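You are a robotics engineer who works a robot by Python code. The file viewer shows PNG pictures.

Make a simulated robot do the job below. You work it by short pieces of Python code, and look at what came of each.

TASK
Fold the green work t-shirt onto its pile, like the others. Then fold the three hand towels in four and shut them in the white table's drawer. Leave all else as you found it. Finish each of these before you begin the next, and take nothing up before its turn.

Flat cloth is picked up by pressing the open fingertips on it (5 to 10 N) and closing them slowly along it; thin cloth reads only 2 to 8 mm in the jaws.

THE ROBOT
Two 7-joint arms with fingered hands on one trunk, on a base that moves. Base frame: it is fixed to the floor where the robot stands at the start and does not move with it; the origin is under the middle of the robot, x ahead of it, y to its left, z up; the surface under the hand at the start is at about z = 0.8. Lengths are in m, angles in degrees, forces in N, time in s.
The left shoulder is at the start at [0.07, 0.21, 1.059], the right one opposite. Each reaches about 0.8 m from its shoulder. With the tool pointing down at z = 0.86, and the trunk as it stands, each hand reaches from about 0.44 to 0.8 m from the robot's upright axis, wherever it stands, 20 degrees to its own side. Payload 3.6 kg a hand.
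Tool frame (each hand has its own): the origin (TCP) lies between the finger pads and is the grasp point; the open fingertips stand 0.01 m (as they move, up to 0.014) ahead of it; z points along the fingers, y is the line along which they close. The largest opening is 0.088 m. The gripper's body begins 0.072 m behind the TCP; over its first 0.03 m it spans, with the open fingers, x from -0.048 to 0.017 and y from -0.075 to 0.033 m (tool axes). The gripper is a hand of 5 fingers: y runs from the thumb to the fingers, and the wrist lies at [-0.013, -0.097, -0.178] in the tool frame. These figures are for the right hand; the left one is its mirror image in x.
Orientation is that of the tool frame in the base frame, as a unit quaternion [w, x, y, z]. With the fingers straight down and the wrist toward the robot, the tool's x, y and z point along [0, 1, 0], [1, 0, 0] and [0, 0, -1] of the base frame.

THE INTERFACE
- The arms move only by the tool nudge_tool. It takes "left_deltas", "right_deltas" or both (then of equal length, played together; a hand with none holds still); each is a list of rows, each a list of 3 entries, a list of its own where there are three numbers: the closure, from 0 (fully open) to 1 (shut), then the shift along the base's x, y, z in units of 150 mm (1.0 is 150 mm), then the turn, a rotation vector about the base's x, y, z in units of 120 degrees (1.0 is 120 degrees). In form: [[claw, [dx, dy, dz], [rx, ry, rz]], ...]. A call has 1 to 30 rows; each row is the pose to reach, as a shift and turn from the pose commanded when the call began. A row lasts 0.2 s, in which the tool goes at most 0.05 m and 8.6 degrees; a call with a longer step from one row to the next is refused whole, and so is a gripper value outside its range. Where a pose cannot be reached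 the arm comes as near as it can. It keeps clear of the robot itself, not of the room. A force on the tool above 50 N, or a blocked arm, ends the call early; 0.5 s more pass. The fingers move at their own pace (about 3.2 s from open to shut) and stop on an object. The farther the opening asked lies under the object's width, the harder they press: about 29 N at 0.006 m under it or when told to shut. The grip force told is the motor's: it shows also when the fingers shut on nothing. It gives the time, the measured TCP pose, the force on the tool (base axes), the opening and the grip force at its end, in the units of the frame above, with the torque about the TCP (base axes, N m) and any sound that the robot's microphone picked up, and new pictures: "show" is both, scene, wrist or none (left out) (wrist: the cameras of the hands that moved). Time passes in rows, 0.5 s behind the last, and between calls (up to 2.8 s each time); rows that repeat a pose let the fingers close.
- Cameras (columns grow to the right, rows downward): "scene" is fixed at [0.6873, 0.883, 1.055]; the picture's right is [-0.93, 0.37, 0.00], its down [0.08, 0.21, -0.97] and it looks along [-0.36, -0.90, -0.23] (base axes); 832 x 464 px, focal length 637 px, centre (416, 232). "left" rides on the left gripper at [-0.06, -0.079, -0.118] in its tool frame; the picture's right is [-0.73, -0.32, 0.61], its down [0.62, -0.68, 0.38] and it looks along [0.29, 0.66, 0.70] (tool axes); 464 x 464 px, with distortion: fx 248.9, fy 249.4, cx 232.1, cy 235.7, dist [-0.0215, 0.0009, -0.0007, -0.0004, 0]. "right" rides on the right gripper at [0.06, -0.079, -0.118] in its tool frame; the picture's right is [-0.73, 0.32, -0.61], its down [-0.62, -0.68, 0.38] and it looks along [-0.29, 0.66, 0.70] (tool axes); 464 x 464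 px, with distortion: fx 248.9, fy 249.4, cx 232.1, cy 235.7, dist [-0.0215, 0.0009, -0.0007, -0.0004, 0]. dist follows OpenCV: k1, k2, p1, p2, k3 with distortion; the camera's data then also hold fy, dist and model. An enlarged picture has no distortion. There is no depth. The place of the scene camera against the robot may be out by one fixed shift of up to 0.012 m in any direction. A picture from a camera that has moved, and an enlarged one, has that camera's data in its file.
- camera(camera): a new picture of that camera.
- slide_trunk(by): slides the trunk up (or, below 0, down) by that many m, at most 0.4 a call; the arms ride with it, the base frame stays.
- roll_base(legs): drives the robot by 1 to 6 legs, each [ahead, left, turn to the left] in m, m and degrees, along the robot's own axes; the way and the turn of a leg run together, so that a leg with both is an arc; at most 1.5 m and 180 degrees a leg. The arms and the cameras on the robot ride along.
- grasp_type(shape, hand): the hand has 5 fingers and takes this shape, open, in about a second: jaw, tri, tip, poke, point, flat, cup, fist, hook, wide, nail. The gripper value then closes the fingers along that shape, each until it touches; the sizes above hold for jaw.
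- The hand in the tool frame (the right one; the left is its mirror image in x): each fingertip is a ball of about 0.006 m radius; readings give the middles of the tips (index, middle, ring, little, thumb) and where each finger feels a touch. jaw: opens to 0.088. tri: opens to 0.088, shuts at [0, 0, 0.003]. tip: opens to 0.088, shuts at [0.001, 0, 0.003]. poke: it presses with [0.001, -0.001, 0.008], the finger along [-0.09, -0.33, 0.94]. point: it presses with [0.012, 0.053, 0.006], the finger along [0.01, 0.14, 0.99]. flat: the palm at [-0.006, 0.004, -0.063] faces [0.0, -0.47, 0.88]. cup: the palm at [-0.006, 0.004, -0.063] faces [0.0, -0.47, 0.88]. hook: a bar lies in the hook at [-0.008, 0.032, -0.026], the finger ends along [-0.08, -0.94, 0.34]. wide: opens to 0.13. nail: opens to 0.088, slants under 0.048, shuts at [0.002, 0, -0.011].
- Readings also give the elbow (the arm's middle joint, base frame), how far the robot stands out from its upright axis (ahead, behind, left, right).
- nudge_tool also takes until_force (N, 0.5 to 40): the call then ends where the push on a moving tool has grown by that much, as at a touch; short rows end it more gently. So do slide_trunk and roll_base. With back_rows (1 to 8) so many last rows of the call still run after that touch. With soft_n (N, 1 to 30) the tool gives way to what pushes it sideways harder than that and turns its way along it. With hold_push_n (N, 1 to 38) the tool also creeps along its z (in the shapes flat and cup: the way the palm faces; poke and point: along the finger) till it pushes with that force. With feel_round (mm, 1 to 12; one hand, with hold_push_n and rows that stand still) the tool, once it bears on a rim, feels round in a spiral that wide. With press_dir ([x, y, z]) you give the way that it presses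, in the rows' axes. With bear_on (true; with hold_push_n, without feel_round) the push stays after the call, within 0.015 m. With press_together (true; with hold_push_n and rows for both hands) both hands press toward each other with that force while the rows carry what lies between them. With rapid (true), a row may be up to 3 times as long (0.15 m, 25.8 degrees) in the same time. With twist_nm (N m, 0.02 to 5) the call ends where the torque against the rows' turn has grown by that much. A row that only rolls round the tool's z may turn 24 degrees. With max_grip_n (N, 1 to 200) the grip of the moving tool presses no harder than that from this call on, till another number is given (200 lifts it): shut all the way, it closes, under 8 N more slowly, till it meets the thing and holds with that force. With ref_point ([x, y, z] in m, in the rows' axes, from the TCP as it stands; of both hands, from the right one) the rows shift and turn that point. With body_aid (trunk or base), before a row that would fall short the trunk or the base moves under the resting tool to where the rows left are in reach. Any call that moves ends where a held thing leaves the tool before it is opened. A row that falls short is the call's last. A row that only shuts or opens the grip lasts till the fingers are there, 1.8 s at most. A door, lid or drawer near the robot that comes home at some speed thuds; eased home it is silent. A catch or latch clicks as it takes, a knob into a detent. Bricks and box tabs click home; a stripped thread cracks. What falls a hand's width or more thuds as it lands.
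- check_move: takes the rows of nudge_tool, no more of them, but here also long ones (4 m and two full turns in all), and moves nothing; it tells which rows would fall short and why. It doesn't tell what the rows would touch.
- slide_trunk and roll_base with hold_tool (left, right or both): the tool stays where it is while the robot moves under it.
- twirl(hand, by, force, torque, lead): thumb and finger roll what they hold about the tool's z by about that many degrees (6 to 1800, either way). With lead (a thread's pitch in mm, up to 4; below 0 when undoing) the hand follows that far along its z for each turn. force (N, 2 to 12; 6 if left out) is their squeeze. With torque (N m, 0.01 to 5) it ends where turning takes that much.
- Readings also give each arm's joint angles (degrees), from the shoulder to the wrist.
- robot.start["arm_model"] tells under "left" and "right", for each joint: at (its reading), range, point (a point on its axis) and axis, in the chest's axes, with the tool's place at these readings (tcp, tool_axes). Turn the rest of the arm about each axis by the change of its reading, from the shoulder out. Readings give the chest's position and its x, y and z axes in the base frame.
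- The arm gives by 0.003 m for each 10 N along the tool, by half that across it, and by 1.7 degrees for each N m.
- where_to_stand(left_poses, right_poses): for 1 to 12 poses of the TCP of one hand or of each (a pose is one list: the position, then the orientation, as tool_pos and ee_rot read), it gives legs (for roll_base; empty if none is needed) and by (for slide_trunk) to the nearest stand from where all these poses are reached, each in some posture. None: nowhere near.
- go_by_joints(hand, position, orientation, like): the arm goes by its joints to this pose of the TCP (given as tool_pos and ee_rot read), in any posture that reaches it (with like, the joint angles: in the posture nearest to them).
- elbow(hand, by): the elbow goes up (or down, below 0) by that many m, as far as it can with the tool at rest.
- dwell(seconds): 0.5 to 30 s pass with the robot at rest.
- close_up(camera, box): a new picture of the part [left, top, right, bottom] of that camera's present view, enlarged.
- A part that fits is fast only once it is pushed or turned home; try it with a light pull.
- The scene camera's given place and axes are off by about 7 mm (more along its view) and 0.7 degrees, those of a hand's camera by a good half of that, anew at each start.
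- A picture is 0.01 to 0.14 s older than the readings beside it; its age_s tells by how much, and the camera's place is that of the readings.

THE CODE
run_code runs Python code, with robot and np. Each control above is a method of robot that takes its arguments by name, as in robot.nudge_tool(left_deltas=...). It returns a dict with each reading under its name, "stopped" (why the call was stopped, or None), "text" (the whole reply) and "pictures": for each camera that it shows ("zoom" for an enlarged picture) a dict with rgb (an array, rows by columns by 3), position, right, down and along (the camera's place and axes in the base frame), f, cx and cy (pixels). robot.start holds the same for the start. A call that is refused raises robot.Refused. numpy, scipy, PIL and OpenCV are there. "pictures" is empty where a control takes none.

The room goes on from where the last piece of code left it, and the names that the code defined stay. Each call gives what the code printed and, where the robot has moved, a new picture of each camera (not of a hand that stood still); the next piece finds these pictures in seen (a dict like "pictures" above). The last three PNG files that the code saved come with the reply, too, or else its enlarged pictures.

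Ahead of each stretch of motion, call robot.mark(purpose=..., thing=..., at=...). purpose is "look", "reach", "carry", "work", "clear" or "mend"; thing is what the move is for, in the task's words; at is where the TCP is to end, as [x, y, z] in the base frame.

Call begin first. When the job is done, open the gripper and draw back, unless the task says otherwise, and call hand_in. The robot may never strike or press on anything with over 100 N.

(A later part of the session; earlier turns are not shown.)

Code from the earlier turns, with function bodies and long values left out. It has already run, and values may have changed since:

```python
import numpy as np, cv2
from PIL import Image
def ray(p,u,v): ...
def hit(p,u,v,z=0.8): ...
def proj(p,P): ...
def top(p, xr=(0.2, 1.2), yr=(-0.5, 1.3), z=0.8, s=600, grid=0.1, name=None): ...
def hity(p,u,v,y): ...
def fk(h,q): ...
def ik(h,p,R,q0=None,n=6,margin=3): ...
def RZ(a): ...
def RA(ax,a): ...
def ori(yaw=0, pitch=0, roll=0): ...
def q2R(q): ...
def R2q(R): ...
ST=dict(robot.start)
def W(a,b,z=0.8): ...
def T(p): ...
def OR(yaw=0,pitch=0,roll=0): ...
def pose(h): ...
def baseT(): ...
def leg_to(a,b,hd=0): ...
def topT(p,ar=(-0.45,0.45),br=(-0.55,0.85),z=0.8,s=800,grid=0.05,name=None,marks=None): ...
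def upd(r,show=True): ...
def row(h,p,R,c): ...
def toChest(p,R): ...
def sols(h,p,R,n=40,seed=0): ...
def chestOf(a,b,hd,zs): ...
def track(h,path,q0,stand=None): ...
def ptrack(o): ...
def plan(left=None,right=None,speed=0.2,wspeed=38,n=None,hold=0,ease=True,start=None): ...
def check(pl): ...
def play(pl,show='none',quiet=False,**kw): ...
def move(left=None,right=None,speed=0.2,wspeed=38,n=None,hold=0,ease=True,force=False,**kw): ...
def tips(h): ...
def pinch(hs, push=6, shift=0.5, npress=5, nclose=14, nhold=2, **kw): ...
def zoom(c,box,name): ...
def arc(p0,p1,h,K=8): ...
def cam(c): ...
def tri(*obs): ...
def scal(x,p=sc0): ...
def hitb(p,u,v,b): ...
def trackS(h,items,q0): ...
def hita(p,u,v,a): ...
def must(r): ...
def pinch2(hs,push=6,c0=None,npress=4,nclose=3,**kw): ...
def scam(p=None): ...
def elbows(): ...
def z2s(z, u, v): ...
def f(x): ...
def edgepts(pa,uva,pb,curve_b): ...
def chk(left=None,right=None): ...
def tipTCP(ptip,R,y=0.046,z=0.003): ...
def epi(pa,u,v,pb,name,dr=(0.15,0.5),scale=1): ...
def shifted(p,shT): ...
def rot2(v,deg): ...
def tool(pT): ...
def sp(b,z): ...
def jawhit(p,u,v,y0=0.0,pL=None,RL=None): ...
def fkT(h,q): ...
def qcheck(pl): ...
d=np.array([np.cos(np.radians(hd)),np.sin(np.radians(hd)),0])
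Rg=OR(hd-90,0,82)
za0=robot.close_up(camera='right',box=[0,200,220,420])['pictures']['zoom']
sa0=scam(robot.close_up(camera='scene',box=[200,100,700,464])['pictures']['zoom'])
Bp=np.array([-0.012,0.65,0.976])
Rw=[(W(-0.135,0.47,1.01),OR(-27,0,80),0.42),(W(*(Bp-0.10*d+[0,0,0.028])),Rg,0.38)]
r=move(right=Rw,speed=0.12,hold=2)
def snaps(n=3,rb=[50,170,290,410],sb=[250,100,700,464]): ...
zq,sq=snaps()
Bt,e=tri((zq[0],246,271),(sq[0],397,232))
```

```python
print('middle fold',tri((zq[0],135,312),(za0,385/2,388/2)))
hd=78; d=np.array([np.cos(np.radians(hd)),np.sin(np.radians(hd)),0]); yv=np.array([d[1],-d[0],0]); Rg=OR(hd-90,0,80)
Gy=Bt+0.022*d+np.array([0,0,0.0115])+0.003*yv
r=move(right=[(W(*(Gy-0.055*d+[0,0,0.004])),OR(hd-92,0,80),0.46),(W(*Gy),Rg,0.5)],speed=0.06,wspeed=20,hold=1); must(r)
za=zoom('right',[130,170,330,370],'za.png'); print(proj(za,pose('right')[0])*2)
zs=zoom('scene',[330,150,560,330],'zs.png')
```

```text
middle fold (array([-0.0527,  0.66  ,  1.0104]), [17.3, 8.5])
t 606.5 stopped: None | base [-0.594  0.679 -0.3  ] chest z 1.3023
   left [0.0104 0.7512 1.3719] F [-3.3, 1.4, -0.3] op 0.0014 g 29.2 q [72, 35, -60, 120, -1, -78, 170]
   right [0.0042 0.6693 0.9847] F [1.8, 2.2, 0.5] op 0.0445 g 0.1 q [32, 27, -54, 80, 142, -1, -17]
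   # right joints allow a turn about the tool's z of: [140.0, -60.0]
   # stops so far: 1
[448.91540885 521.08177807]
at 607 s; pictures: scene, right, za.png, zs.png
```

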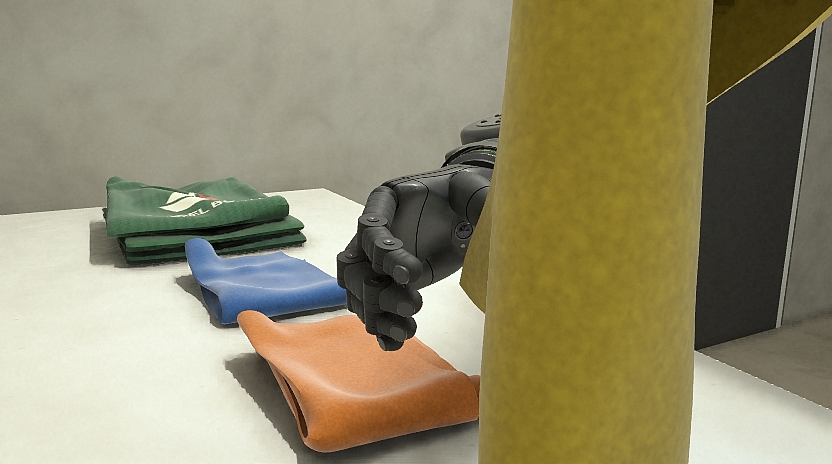

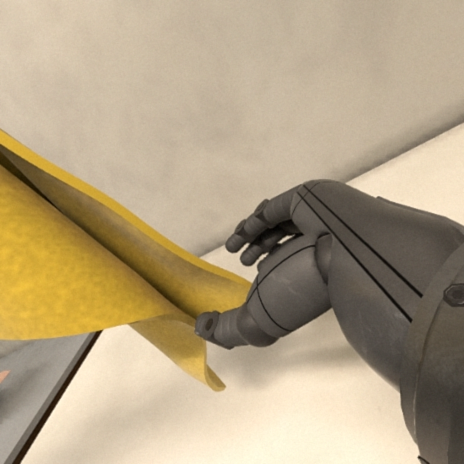

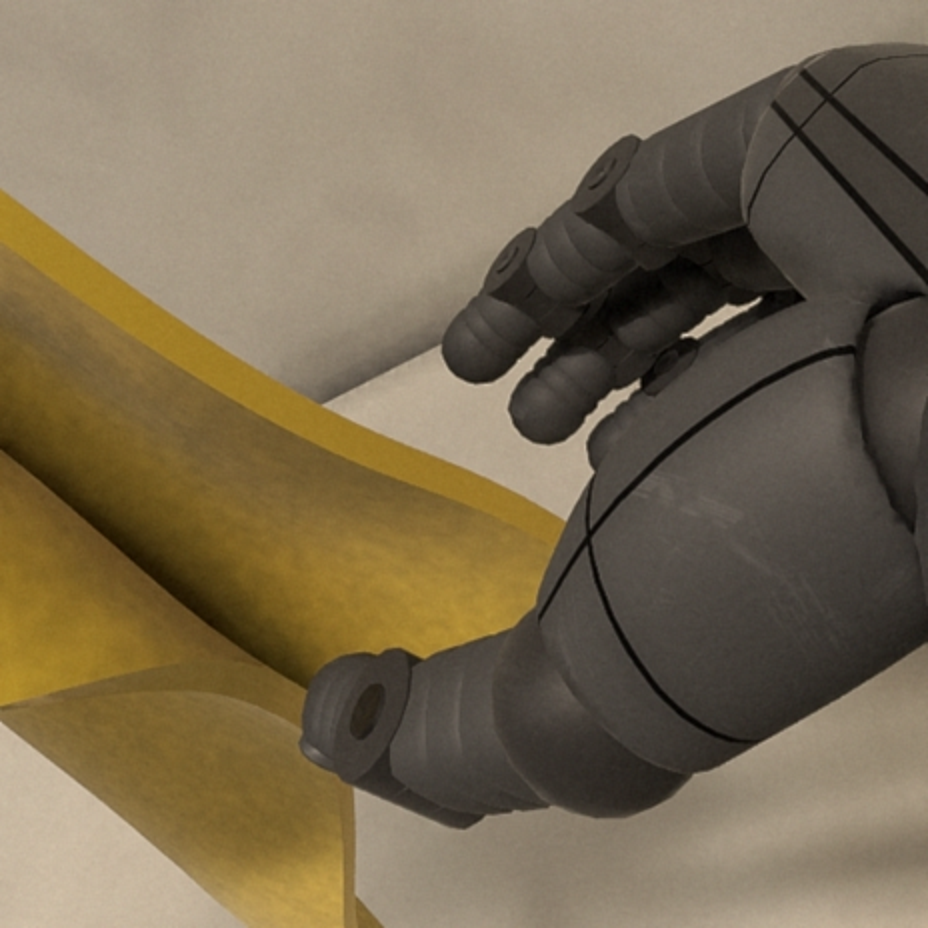

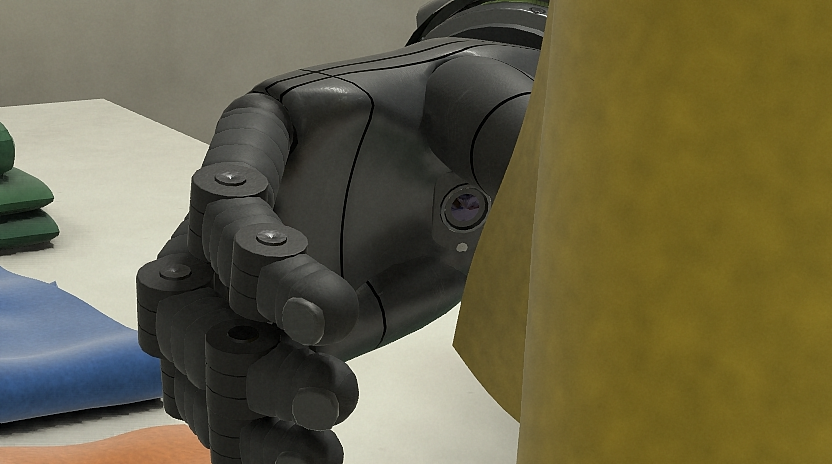

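```python
pR,RR=pose('right')
r=move(right=[(pR+RR@np.array([0.0,-0.004,0.002]),Rg,1.0)],n=8,hold=3,ease=False); must(r)
zb=zoom('right',[130,170,330,370],'zb.png'); print(ST['right_fingertips'])
```

```text
t 609.3 stopped: None | base [-0.594  0.679 -0.3  ] chest z 1.3023
   left [0.0104 0.7511 1.3719] F [-3.1, 1.4, -0.2] op 0.0014 g 28.5 q [72, 35, -60, 120, -1, -78, 170]
   right [0.0011 0.6721 0.9845] F [2.3, 2.5, 0.9] op 0.0 g 29.0 q [31, 26, -53, 80, 141, -1, -17]
   # right joints allow a turn about the tool's z of: [140.0, -60.0]
   # stops so far: 1
[[0.0063, 0.0036, 0.0041], [-0.0095, 0.0011, 0.0045], [-0.0225, -0.0018, 0.0001], [-0.0357, -0.0004, -0.0102], [-0.0009, -0.0072, 0.0029]]
at 610 s; pictures: scene, right, zb.png
```

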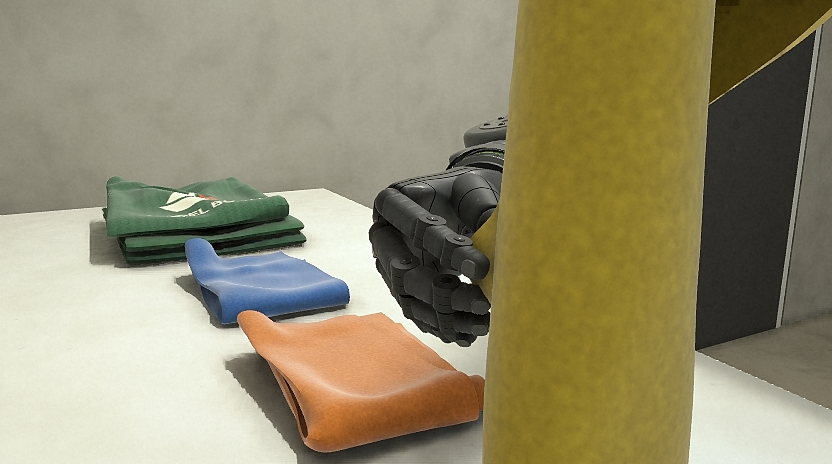

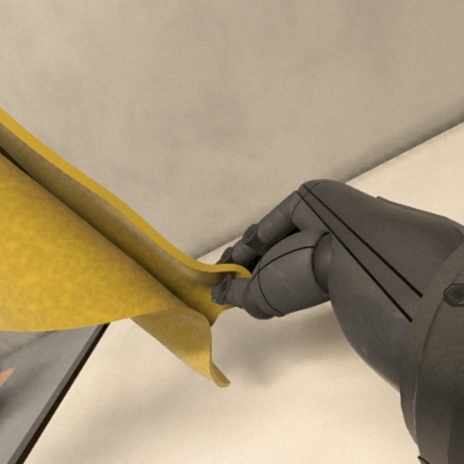

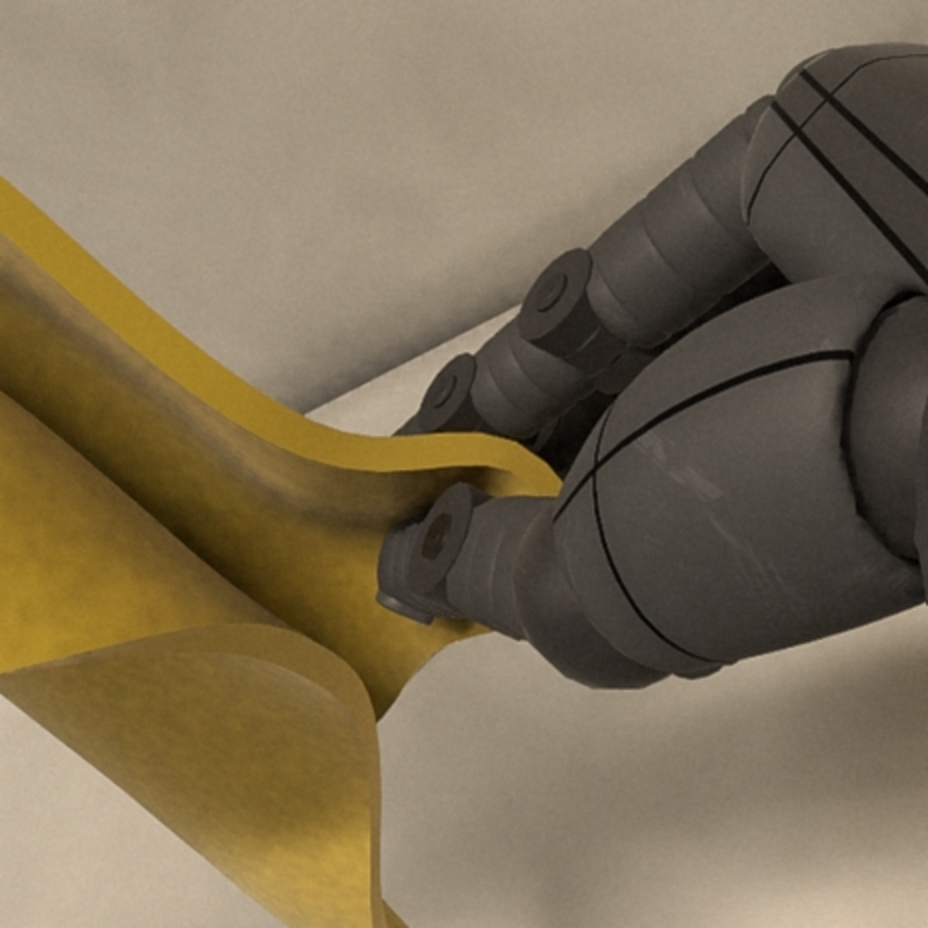

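```python
Lw=[(W(0.0,0.80,1.33),OR(32,-5,-92),None),(W(-0.02,0.86,1.25),OR(15,0,-85),None),(W(-0.04,0.87,1.17),OR(5,0,-82),None),(W(-0.05,0.84,1.11),OR(0,0,-80),None)]
for fin in [OR(45,45,-8),OR(55,40,-8),OR(35,45,0)]:
    Rw=[(W(-0.01,0.62,1.04),OR(10,0,68),None),(W(-0.02,0.57,1.14),OR(28,8,48),None),(W(-0.03,0.57,1.26),OR(40,28,20),None),(W(-0.04,0.62,1.36),fin,None)]
    pl=plan(left=Lw,right=Rw,speed=0.15); ok,t=qcheck(pl); print(ok,t)
    if ok: break
print([round(float(np.linalg.norm(a[0]-b[0])),3) for a,b in zip(pl['left'],pl['right'])])
for h in ('left','right'): print(h); ptrack(track(h,[(x[0],x[1]) for x in pl[h][1::3]+pl[h][-1:]],ST[h+'_joint angles']))
```

```text
True 
[0.391, 0.381, 0.365, 0.348, 0.334, 0.323, 0.318, 0.313, 0.303, 0.298, 0.299, 0.305, 0.315, 0.322, 0.325, 0.328, 0.331, 0.333]
left
     [ 45  19 -26 121   0 -69 132] margin 12 err 0.0 0.0
     [ 37  34 -17 120  32 -51 113] margin 24 err 0.0 0.0
     [ 26  44 -10 112  72 -37  74] margin 32 err 0.0 0.0
     [ 19  42  -6 107  90 -41  49] margin 37 err 0.0 0.0
     [ 16  39  -5 101  99 -46  33] margin 35 err 0.0 0.0
     [ 15  36  -8  99 100 -46  26] margin 35 err 0.0 0.0
     [ 15  36  -9  98 100 -46  26] margin 35 err 0.0 0.0
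right
     [ 33  29 -52  81 110 -11  13] margin 52 err 0.0 0.0
     [ 40  35 -44  81 105 -40  14] margin 41 err 0.0 0.0
     [ 55  43 -49  84 108 -53   6] margin 28 err 0.0 0.0
     [ 65  48 -52  96 102 -49   5] margin 32 err 0.0 0.0
     [ 73  52 -54 107  87 -44  11] margin 37 err 0.0 0.0
     [ 79  47 -55 117  55 -46  32] margin 27 err 0.0 0.0
     [ 83  48 -59 118  51 -45  37] margin 26 err 0.0 0.0
at 610 s; pictures: scene
```

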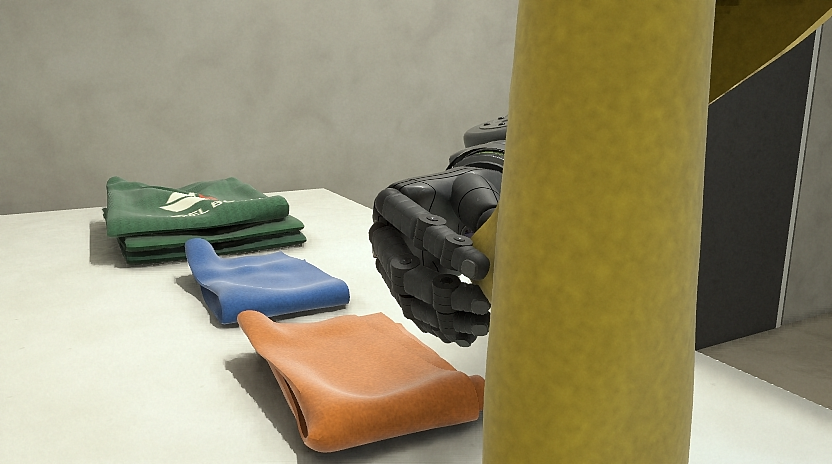

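```python
Lw[-2]=(W(-0.04,0.86,1.16),OR(5,0,-82),None); Lw[-1]=(W(-0.045,0.80,1.08),OR(0,0,-80),None)
pl=plan(left=Lw,right=Rw,speed=0.15); assert check(pl)
print([round(float(np.linalg.norm(a[0]-b[0])),3) for a,b in zip(pl['left'],pl['right'])])
robot.mark(purpose='work',thing='yellow hand towel: hang it from the second corner',at=Rw[-1][0].tolist())
r=play(pl); must(r)
za=cam('left'); Image.fromarray(za['rgb']).resize((928,928),Image.BICUBIC).save('za.png')
Lw2=[(W(-0.045,0.795,1.075),OR(0,0,-80),0.5),(W(-0.06,0.86,1.05),OR(0,0,-80),0.45),(W(-0.09,0.92,1.02),OR(3,0,-80),0.42)]
robot.mark(purpose='reach',thing='yellow hand towel, first corner anew with a flat grip',at=Lw2[-1][0].tolist())
r=move(left=Lw2,speed=0.12,hold=2); must(r)
```

```text
[0.391, 0.381, 0.365, 0.348, 0.334, 0.324, 0.32, 0.314, 0.301, 0.293, 0.292, 0.298, 0.309, 0.316, 0.319, 0.323, 0.329, 0.333]
t 614.8 stopped: None | base [-0.594  0.679 -0.3  ] chest z 1.3023
   left [-0.0452  0.7991  1.0807] F [-3.3, 0.7, 0.8] op 0.0009 g 28.4 q [64, 59, -94, 98, 40, 18, 114]
   right [-0.0405  0.6189  1.3606] F [-0.4, 1.2, -1.3] op 0.0 g 28.9 q [95, 52, -73, 118, 50, -38, 45]
   # left joints allow a turn about the tool's z of: [80.0, -40.0]
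   # right joints allow a turn about the tool's z of: [180.0, -10.0]
   # stops so far: 1
t 619.5 stopped: None | base [-0.594  0.679 -0.3  ] chest z 1.3023
   left [-0.0902  0.9206  1.0194] F [-1.8, 0.4, 0.3] op 0.0503 g 0.1 q [58, 69, -100, 89, 36, 38, 115]
   right [-0.0405  0.6195  1.3606] F [-0.5, 0.9, -1.6] op 0.0 g 28.6 q [95, 52, -73, 118, 50, -38, 45]
   # left joints allow a turn about the tool's z of: [50.0, -40.0]
   # stops so far: 1
at 620 s; pictures: scene, right, left, za.png
```

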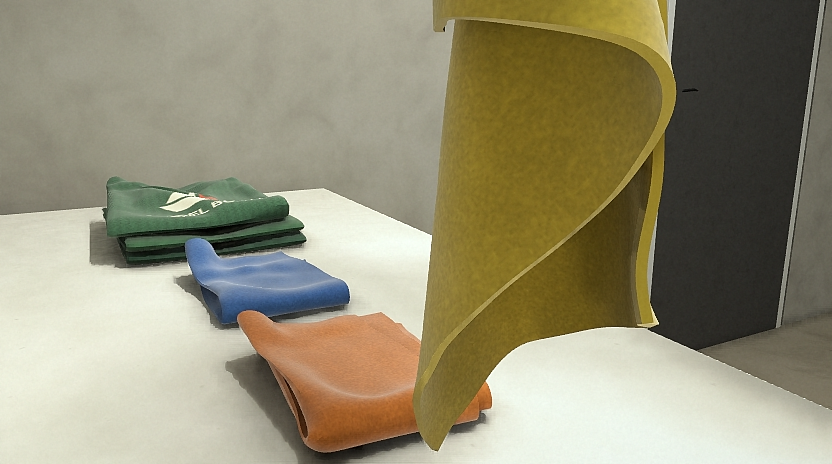

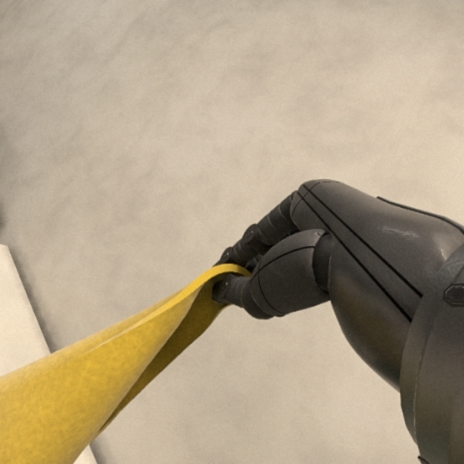

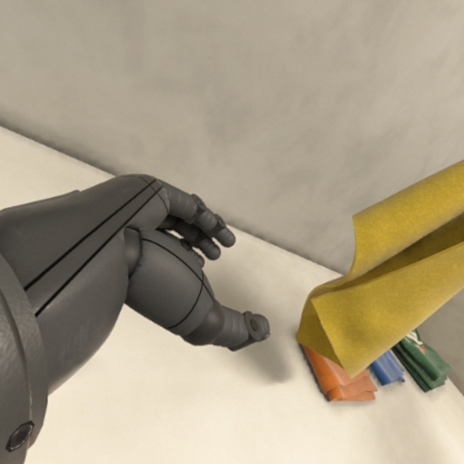

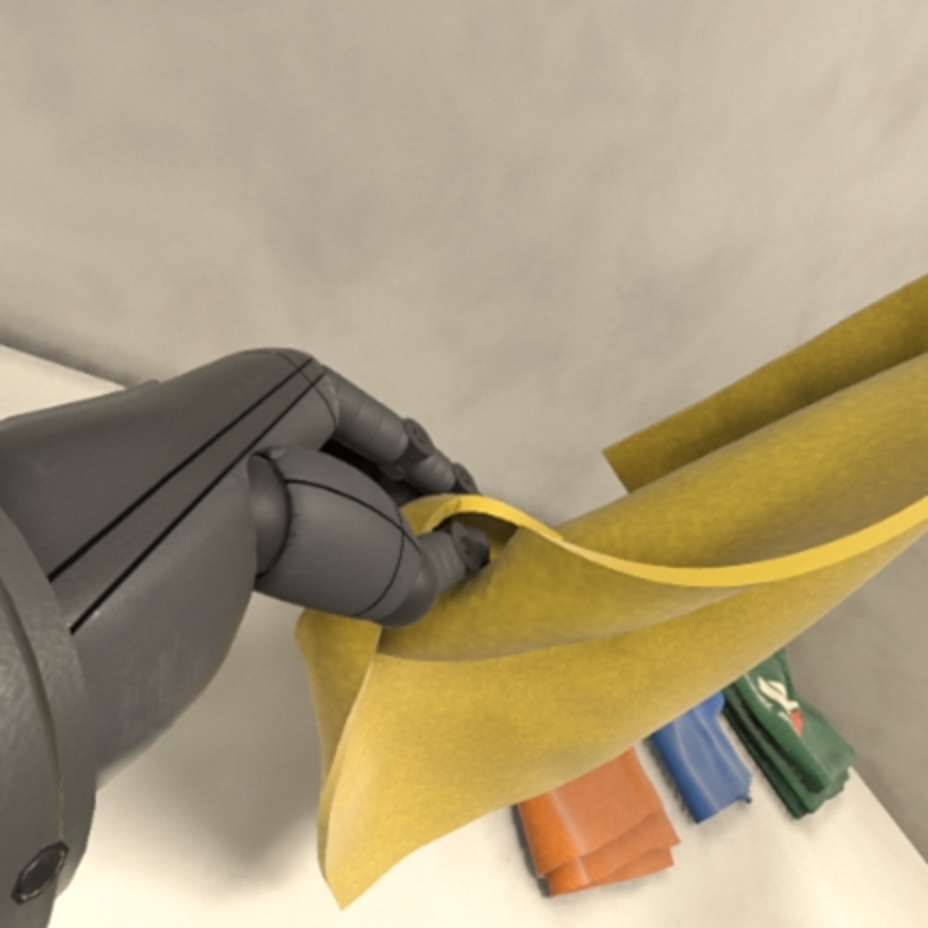

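```python
def snapsL(n=2,lb=[250,190,464,404],sb=[380,100,720,464]):
    zq=[];sq=[]
    for k in range(n):
        zq.append(robot.close_up(camera='left',box=lb)['pictures']['zoom'])
        sq.append(scam(robot.close_up(camera='scene',box=sb)['pictures']['zoom']))
    Image.fromarray(np.hstack([z['rgb'] for z in zq])).resize((928*n,928),Image.BICUBIC).save('zz.png')
    Image.fromarray(np.vstack([z['rgb'] for z in sq])).save('ss.png')
    return zq,sq
zq,sq=snapsL()
```

```text
at 625 s; pictures: zz.png, ss.png
```

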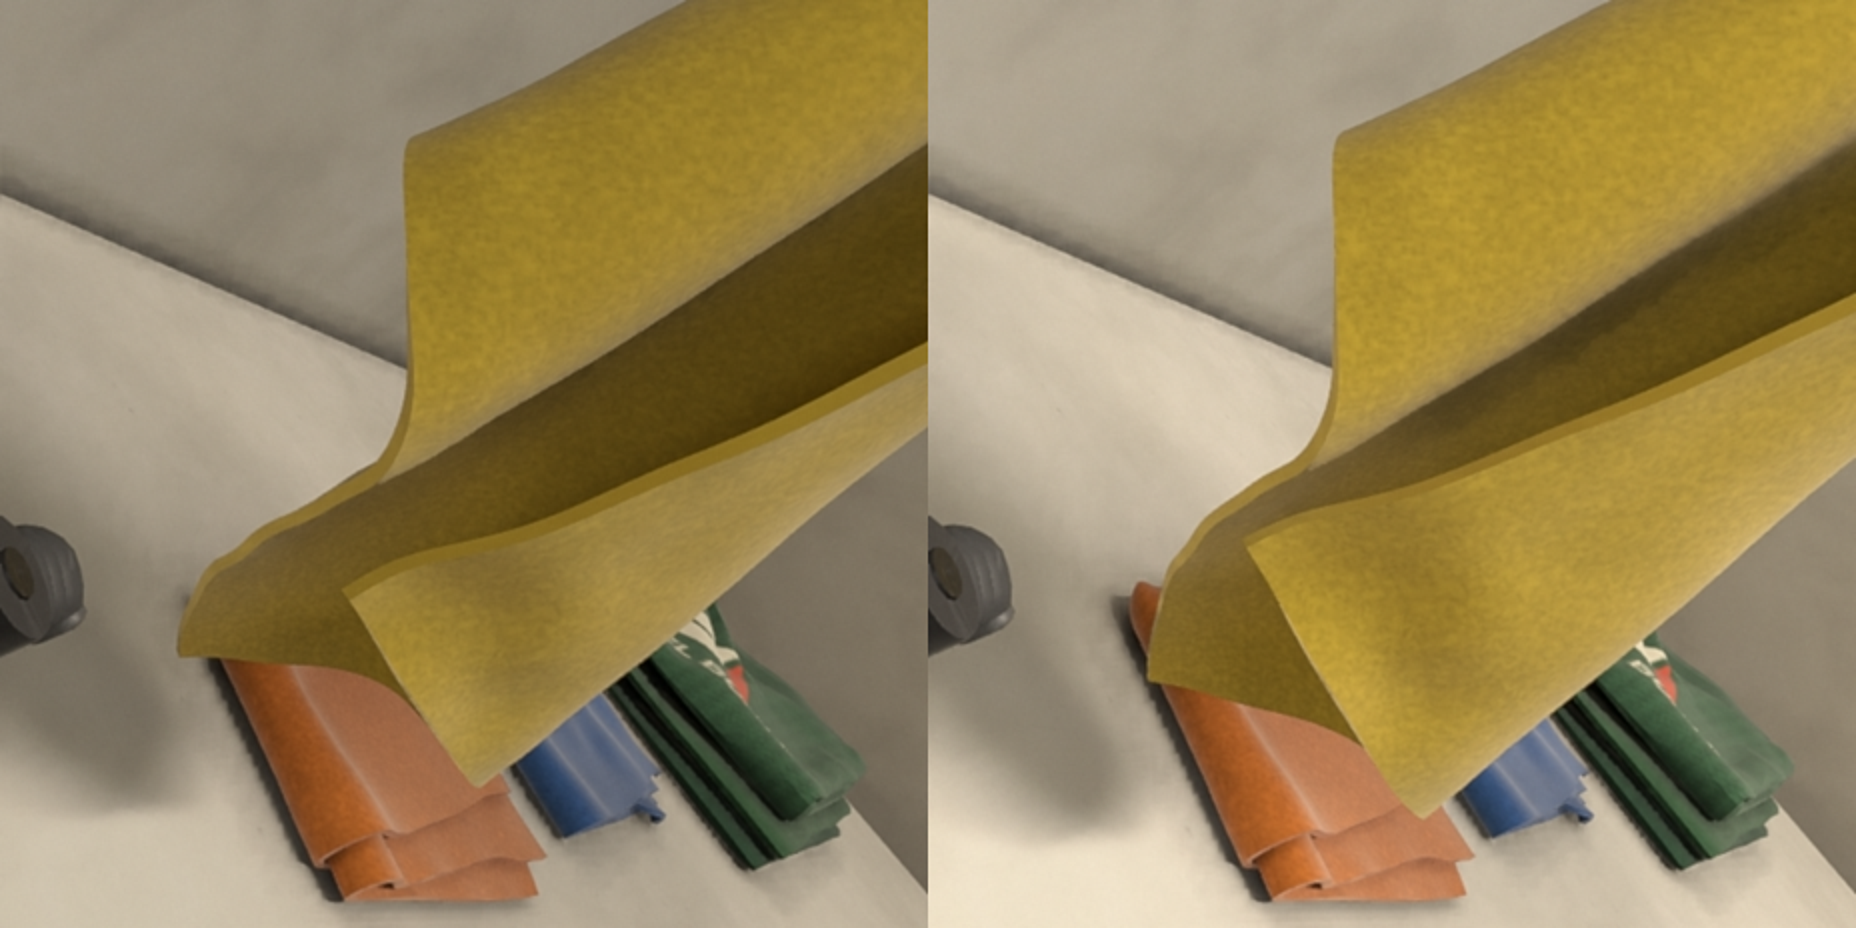

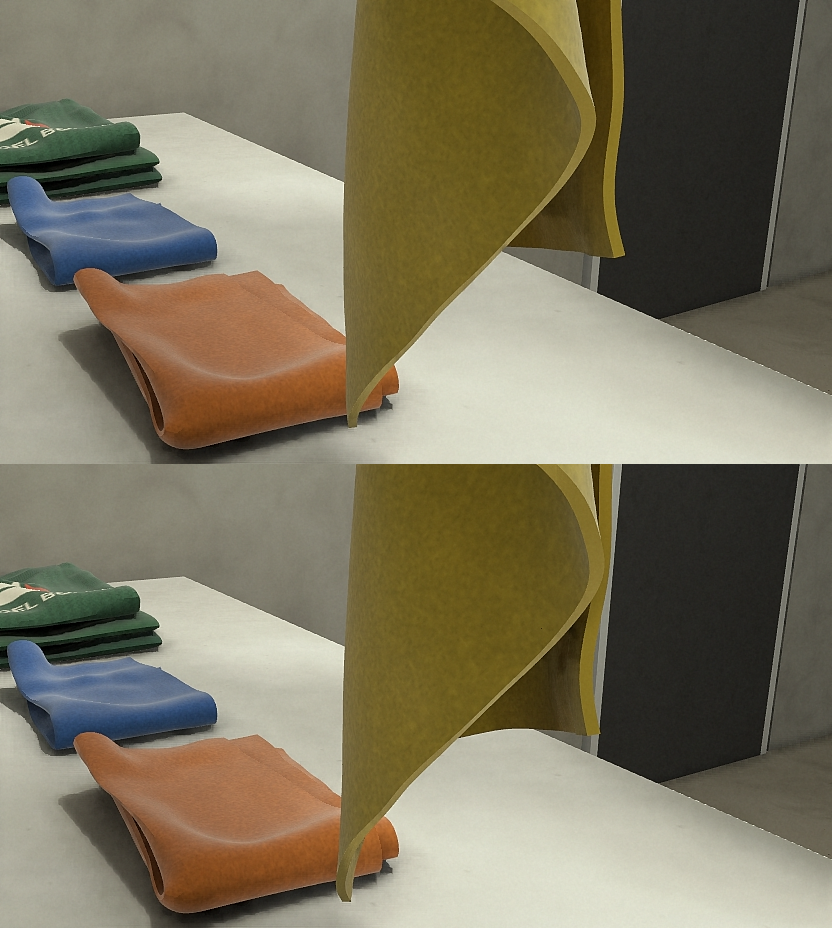

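```python
print(tri((zq[0],347/2,592/2),(sq[0],617,257)), tri((zq[1],(1247-928)/2,542/2),(sq[1],592,735-464)))
print('D',tri((zq[0],180/2,656/2),(sq[0],353,427)), tri((zq[1],(1149-928)/2,680/2),(sq[1],346,901-464)))
cv=[(617,257),(580,252),(540,248),(505,247)]
for r in edgepts(zq[0],[(u/2,v/2) for u,v in [(370,630),(400,675),(430,720),(470,778)]],sq[0],cv): print('bottom',r)
cv=[(500,0),(545,40),(578,85),(592,130),(580,165),(540,210),(500,255),(440,315),(380,380)]
for r in edgepts(zq[0],[(u/2,v/2) for u,v in [(408,200),(411,300),(410,400),(385,470),(320,505),(250,545)]],sq[0],cv): print('other',r)
print(T(zq[0]['position']))
```

```text
(array([-0.0748,  0.7038,  0.9686]), [1.5, 2.6]) (array([-0.0593,  0.7069,  0.969 ]), [1.2, 2.1])
D (array([-0.0301,  0.6062,  0.8557]), [9.5, 18.9]) (array([-0.0379,  0.5833,  0.8457]), [0.6, 0.9])
bottom (array([-0.0844,  0.6954,  0.9647]), [0.8, 1.4])
bottom (array([-0.0955,  0.6827,  0.9596]), [0.1, 0.0])
bottom (array([-0.1061,  0.6658,  0.9534]), [0.1, 0.1])
bottom (array([-0.1201,  0.6406,  0.9445]), [0.1, 0.1])
other (array([-3.0000e-04,  7.2400e-01,  1.0585e+00]), [0.8, 1.8])
other (array([-0.0248,  0.7223,  1.0404]), [0.1, 0.1])
other (array([-0.0449,  0.715 ,  1.0205]), [0.1, 0.1])
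other (array([-0.0511,  0.7   ,  0.9977]), [0.1, 0.1])
other (array([-0.0405,  0.6806,  0.9664]), [0.2, 0.4])
other (array([-0.0251,  0.65  ,  0.9219]), [0.2, 0.2])
[-0.17353448  1.02284253  1.0977    ]
at 625 s; pictures: none, as the robot has not moved
```

```python
R0_=np.array([-0.0405,0.6195]); dy=40; Ap=np.r_[R0_+rot2(np.array([-0.0265,0.0855]),dy),0.969]
hd=-99; d=np.array([np.cos(np.radians(hd)),np.sin(np.radians(hd)),0]); Rg=OR(hd+90,0,-82)
Rw=[(W(*R0_,1.3606),OR(45+dy/2,45,-8),None),(W(*R0_,1.3606),OR(45+dy,45,-8),None)]
Lw=[(W(-0.10,0.85,1.005),OR(-3,0,-81),0.48),(W(*(Ap-0.095*d+[-0.005,0,0.024])),Rg,0.52)]
pl=plan(left=Lw,right=Rw,speed=0.06,wspeed=11,hold=2); ok=check(pl); print(ok,len(pl['left']),Ap)
print(chk(left=[Lw[-1][:2],(W(*(Ap+0.025*d+[0,0,0.008])),Rg)]))
if ok:
    r=play(pl); must(r)
    zq,sq=snapsL(lb=[190,190,410,410],sb=[460,100,832,464])
```

```text
True 23 [-0.11575852  0.66796293  0.969     ]
['every row is in reach']
t 633.1 stopped: None | base [-0.594  0.679 -0.3  ] chest z 1.3017
   left [-0.1057  0.7616  0.9928] F [-2.6, 1.0, 0.5] op 0.0442 g 0.1 q [54, 52, -96, 91, 36, 29, 108]
   right [-0.0406  0.6188  1.3603] F [0.5, 1.2, -1.1] op 0.0 g 29.3 q [84, 44, -59, 89, 135, -49, -50]
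   # left joints allow a turn about the tool's z of: [60.0, -50.0]
   # right joints allow a turn about the tool's z of: [30.0, -40.0]
   # stops so far: 1
at 634 s; pictures: scene, right, left, zz.png, ss.png
```

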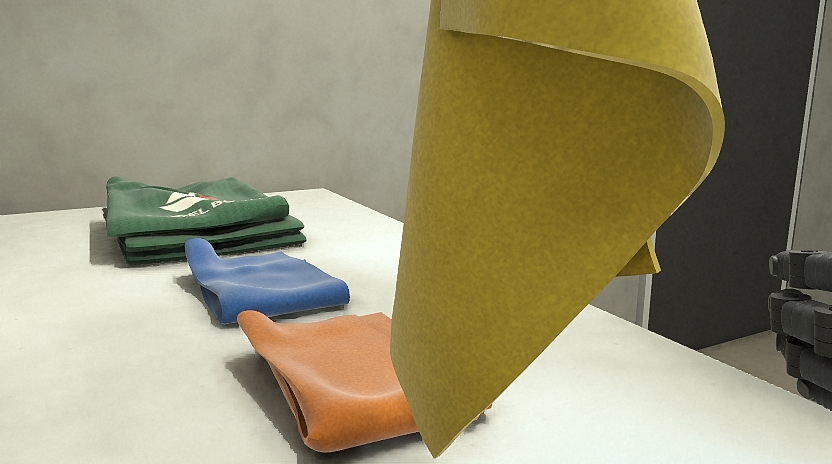

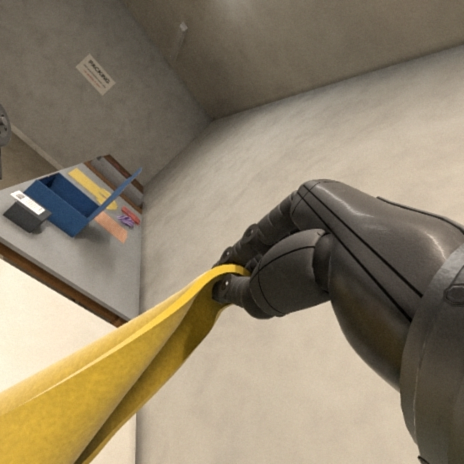

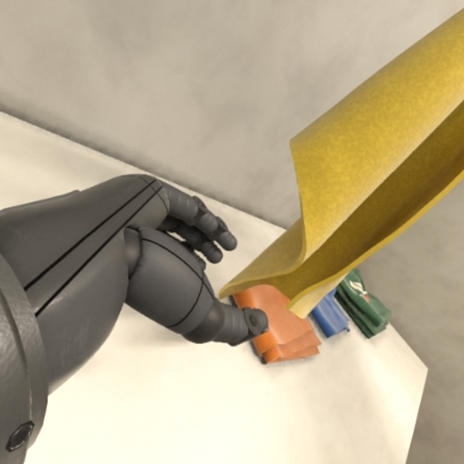

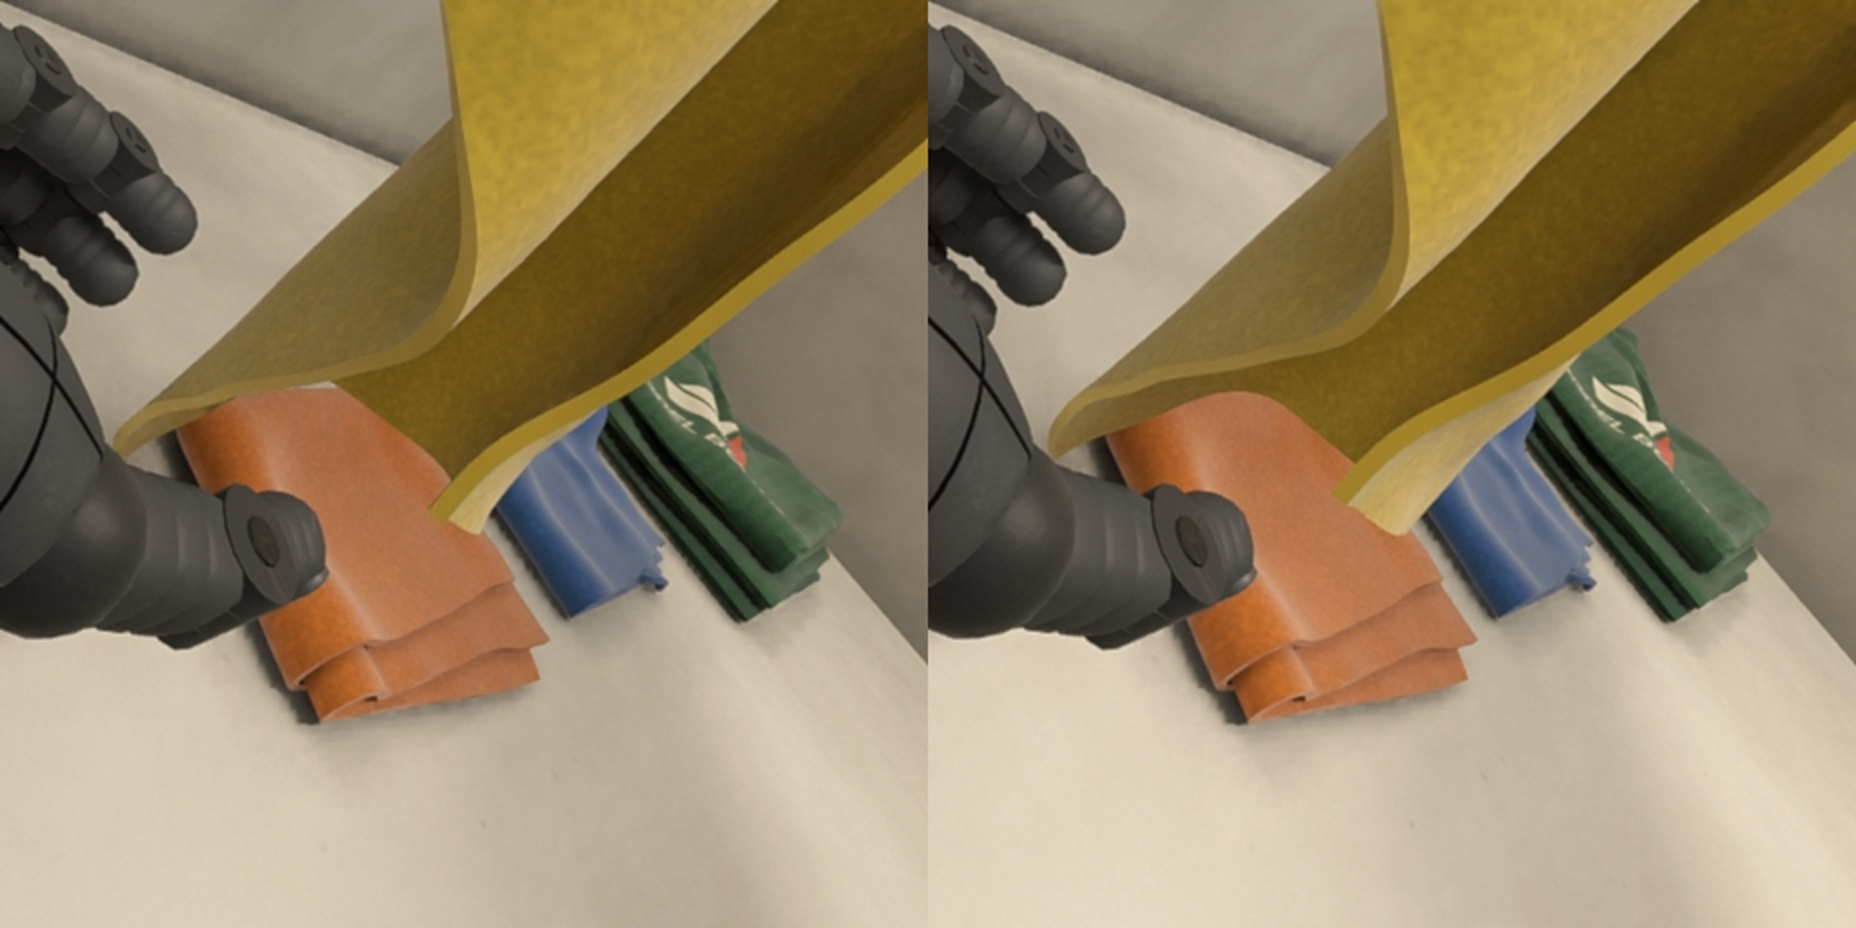

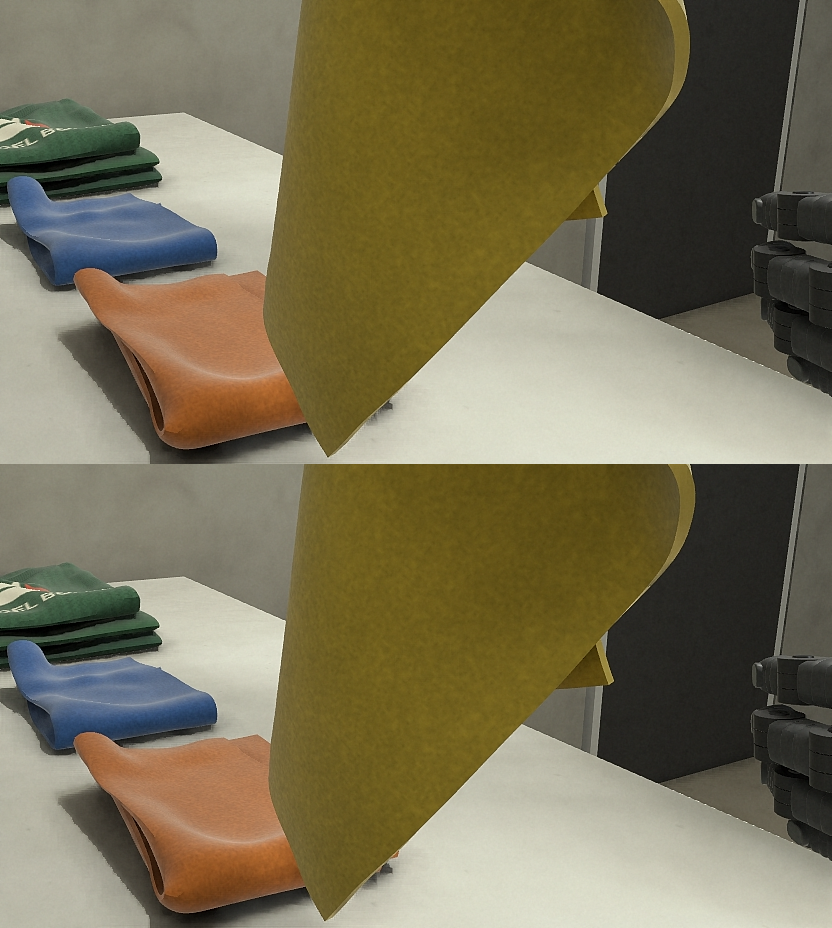

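```python
pL,RL=pose('left')
def toolL(pT): return (RL.T@(W(*pT)-pL)).round(4)
for z,s,uv,sv in [(zq[0],sq[0],(436,516),(604,216)),(zq[1],sq[1],(1340-928,500),(610,684-464))]:
    q,e=tri((z,uv[0]/2,uv[1]/2),(s,*sv)); print('A',q,e,toolL(q))
cv=[(660,0),(682,30),(680,75),(655,120),(600,185),(520,265),(440,348),(380,408)]
for r in edgepts(zq[0],[(u/2,v/2) for u,v in [(462,150),(468,250),(445,325),(400,358),(330,375),(260,385)]],sq[0],cv): print('other',r,toolL(r[0]))
cv=[(604,216),(585,218),(567,220)]
for r in edgepts(zq[0],[(u/2,v/2) for u,v in [(455,525),(475,533)]],sq[0],cv): print('bottom',r,toolL(r[0]))
```

```text
A [-0.117   0.6586  0.9667] [1.5, 1.7] [0.0111 0.0045 0.1062]
A [-0.1128  0.6656  0.9672] [1.1, 1.3] [0.0116 0.0076 0.0987]
other (array([-0.0828,  0.7147,  1.0351]), [0.1, 0.1]) [-0.0481  0.0295  0.0364]
other (array([-0.0926,  0.7025,  1.0218]), [0.1, 0.1]) [-0.0368  0.0217  0.0517]
other (array([-0.0961,  0.6899,  1.0057]), [0.2, 0.2]) [-0.0228  0.0202  0.0669]
other (array([-0.0919,  0.6806,  0.9901]), [0.1, 0.1]) [-0.0086  0.0259  0.0776]
other (array([-0.0794,  0.6685,  0.9679]), [0.4, 0.5]) [0.0119 0.0401 0.0907]
other (array([-0.064 ,  0.6567,  0.9436]), [0.0, 0.1]) [0.0346 0.0572 0.1034]
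bottom (array([-0.1168,  0.6389,  0.9601]), [2.4, 2.7]) [0.0148 0.0077 0.1264]
bottom (array([-0.1201,  0.6354,  0.9603]), [5.5, 6.1]) [0.0141 0.0049 0.1303]
at 634 s; pictures: none, as the robot has not moved
```

```python
Rg2=OR(hd+90+16,0,-82)
def viaTip(tp,R,c): return pL+RL@np.array(tp)-R@np.array([-0.005,0.006+0.044*(1-c),0.003])
Lw=[(viaTip((-0.001,0.016,0.05),Rg2,0.55),Rg2,0.55),(viaTip((0.0,0.0175,0.095),Rg2,0.55),Rg2,0.55),(viaTip((-0.005,0.02,0.121),Rg2,0.55),Rg2,0.55)]
r=move(left=Lw,speed=0.05,wspeed=16,hold=1); must(r)
za=zoom('left',[140,170,340,370],'za.png'); print(proj(za,pose('left')[0])*2)
zs=zoom('scene',[560,170,800,350],'zs.png')
```

```text
t 637.9 stopped: None | base [-0.594  0.679 -0.3  ] chest z 1.3017
   left [-0.1303  0.639   0.9762] F [-2.4, 1.1, 1.3] op 0.0403 g 0.0 q [6, 24, -42, 102, 48, -7, 58]
   right [-0.0402  0.6179  1.3603] F [0.3, 1.2, -1.5] op 0.0 g 29.2 q [84, 44, -59, 89, 135, -49, -50]
   # left joints allow a turn about the tool's z of: [100.0, -180.0]
   # stops so far: 1
[450.82637134 519.93632876]
at 639 s; pictures: scene, left, za.png, zs.png
```

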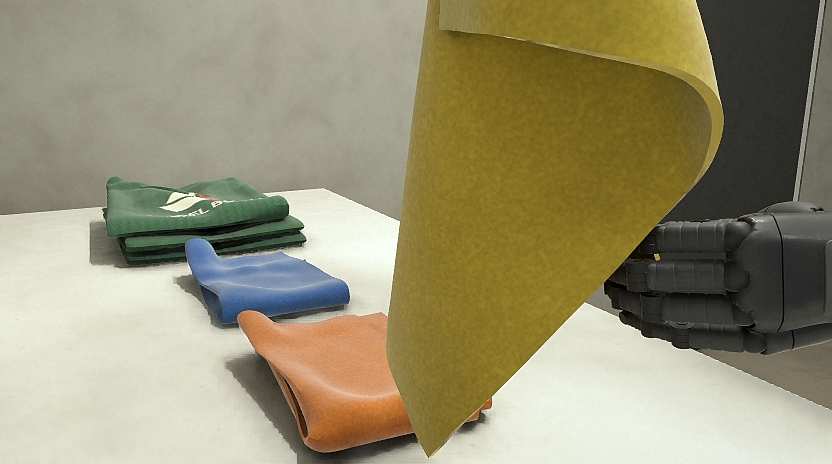

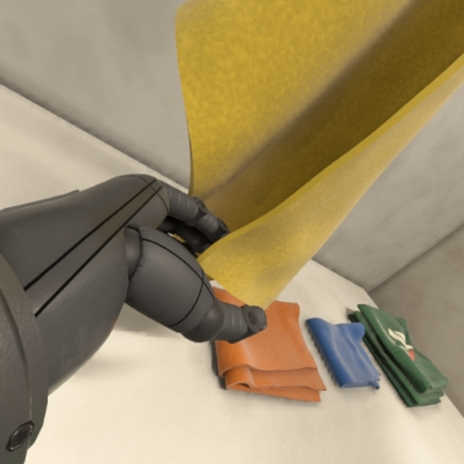

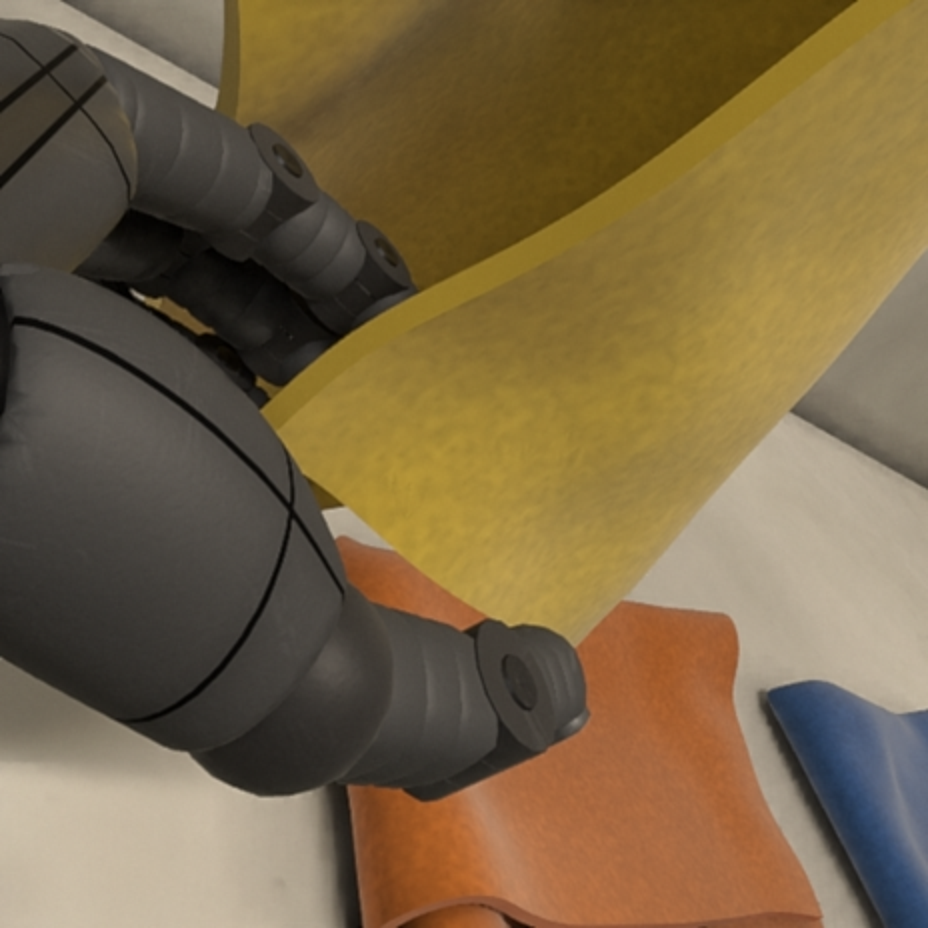

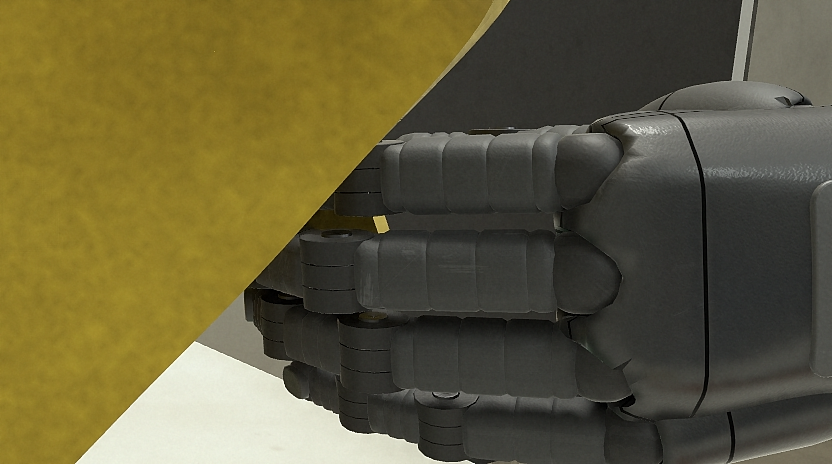

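```python
p_,R_=pose('left')
r=move(left=[(p_+R_@np.array([-0.002,0.010,0.0]),R_,1.0)],n=8,hold=3,ease=False); must(r)
zb=zoom('left',[140,170,340,370],'zb.png')
br,bl=0.60,1.0
Lw=[(W(-0.125,0.72,1.04),OR(-5,0,-68),None),(W(-0.125,0.86,1.11),OR(-12,8,-42),None),(W(-0.13,bl,1.14),OR(-8,16,-15),None)]
Rw=[(W(-0.06,0.60,1.33),OR(58,38,0),None),(W(-0.09,0.595,1.25),OR(30,28,6),None),(W(-0.13,br,1.14),OR(8,18,12),None)]
pl=plan(left=Lw,right=Rw,speed=0.14,wspeed=30)
print([round(float(np.linalg.norm(a[0]-b[0])),3) for a,b in zip(pl['left'],pl['right'])])
for h in ('left','right'): print(h); o=track(h,[(x[0],x[1]) for x in pl[h][1::3]+pl[h][-1:]],ST[h+'_joint angles']); ptrack(o); globals()['q_'+h]=o[-1][0]
print(check(pl))
pts=[(-0.125,1.08,18),(-0.07,1.025,20),(0.0,0.96,24),(0.04,0.905,27)]
print('lay L'); ptrack(track('left',[(W(a,bl,z),OR(-9,p,-15)) for a,z,p in pts],q_left))
print('lay R'); ptrack(track('right',[(W(a,br,z),OR(8,p,12)) for a,z,p in pts],q_right))
```

```text
t 641.6 stopped: None | base [-0.594  0.679 -0.3  ] chest z 1.3017
   left [-0.1206  0.6401  0.9779] F [-2.8, 0.5, 0.6] op 0.0 g 28.5 q [8, 24, -43, 100, 49, -6, 59]
   right [-0.0403  0.618   1.3603] F [0.4, 1.4, -1.9] op 0.0 g 29.3 q [84, 44, -59, 89, 135, -49, -50]
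   # left joints allow a turn about the tool's z of: [100.0, -180.0]
   # stops so far: 1
[0.385, 0.371, 0.353, 0.336, 0.321, 0.308, 0.298, 0.293, 0.292, 0.296, 0.305, 0.317, 0.334, 0.353, 0.375, 0.392, 0.4]
left
     [ 11  30 -43 105  52 -11  60] margin 39 err 0.0 0.0
     [ 20  46 -43 113  72 -22  51] margin 31 err 0.0 0.0
     [ 25  60 -39 119  79 -30  44] margin 25 err 0.0 0.0
     [ 25  73 -33 121  89 -34  31] margin 23 err 0.0 0.0
     [ 25  91 -34 124  84 -27  32] margin 20 err 0.0 0.0
     [ 27 101 -39 125  77 -21  36] margin 19 err 0.0 0.0
     [ 27 101 -39 125  77 -21  36] margin 19 err 0.0 0.0
right
     [ 75  42 -46  94 117 -51 -35] margin 30 err 0.0 0.0
     [ 77  51 -53 109  94 -44  -3] margin 35 err 0.0 0.0
     [ 78  55 -58 120  71 -46  28] margin 24 err 0.0 0.0
     [ 85  56 -73 130  51 -53  56] margin 14 err 0.0 0.0
     [ 95  55 -94 136  37 -60  84] margin 8 err 0.0 0.0
     [ 101   50 -109  138   29  -65  102] margin 6 err 0.0 0.0
     [ 103   49 -110  138   29  -65  103] margin 6 err 0.0 0.0
True
lay L
     [ 26  95 -48 122  57 -14  45] margin 22 err 0.0 0.0
     [ 31  79 -52 107  60 -15  32] margin 37 err 0.0 0.0
     [ 31  60 -50  84  86 -12  -7] margin 60 err 0.0 0.0
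     [ 25  39 -26  62 100 -24 -47] margin 57 err 0.0 0.0
lay R
     [  86   49 -106  135   17  -65  101] margin 9 err 0.0 0.0
     [ 68  46 -94 119   9 -56  93] margin 25 err 0.0 0.0
     [ 56  38 -85  97  -1 -42  90] margin 39 err 0.0 0.0
     [ 47  29 -76  77 -13 -29  91] margin 52 err 0.0 0.0
at 643 s; pictures: scene, left, zb.png
```

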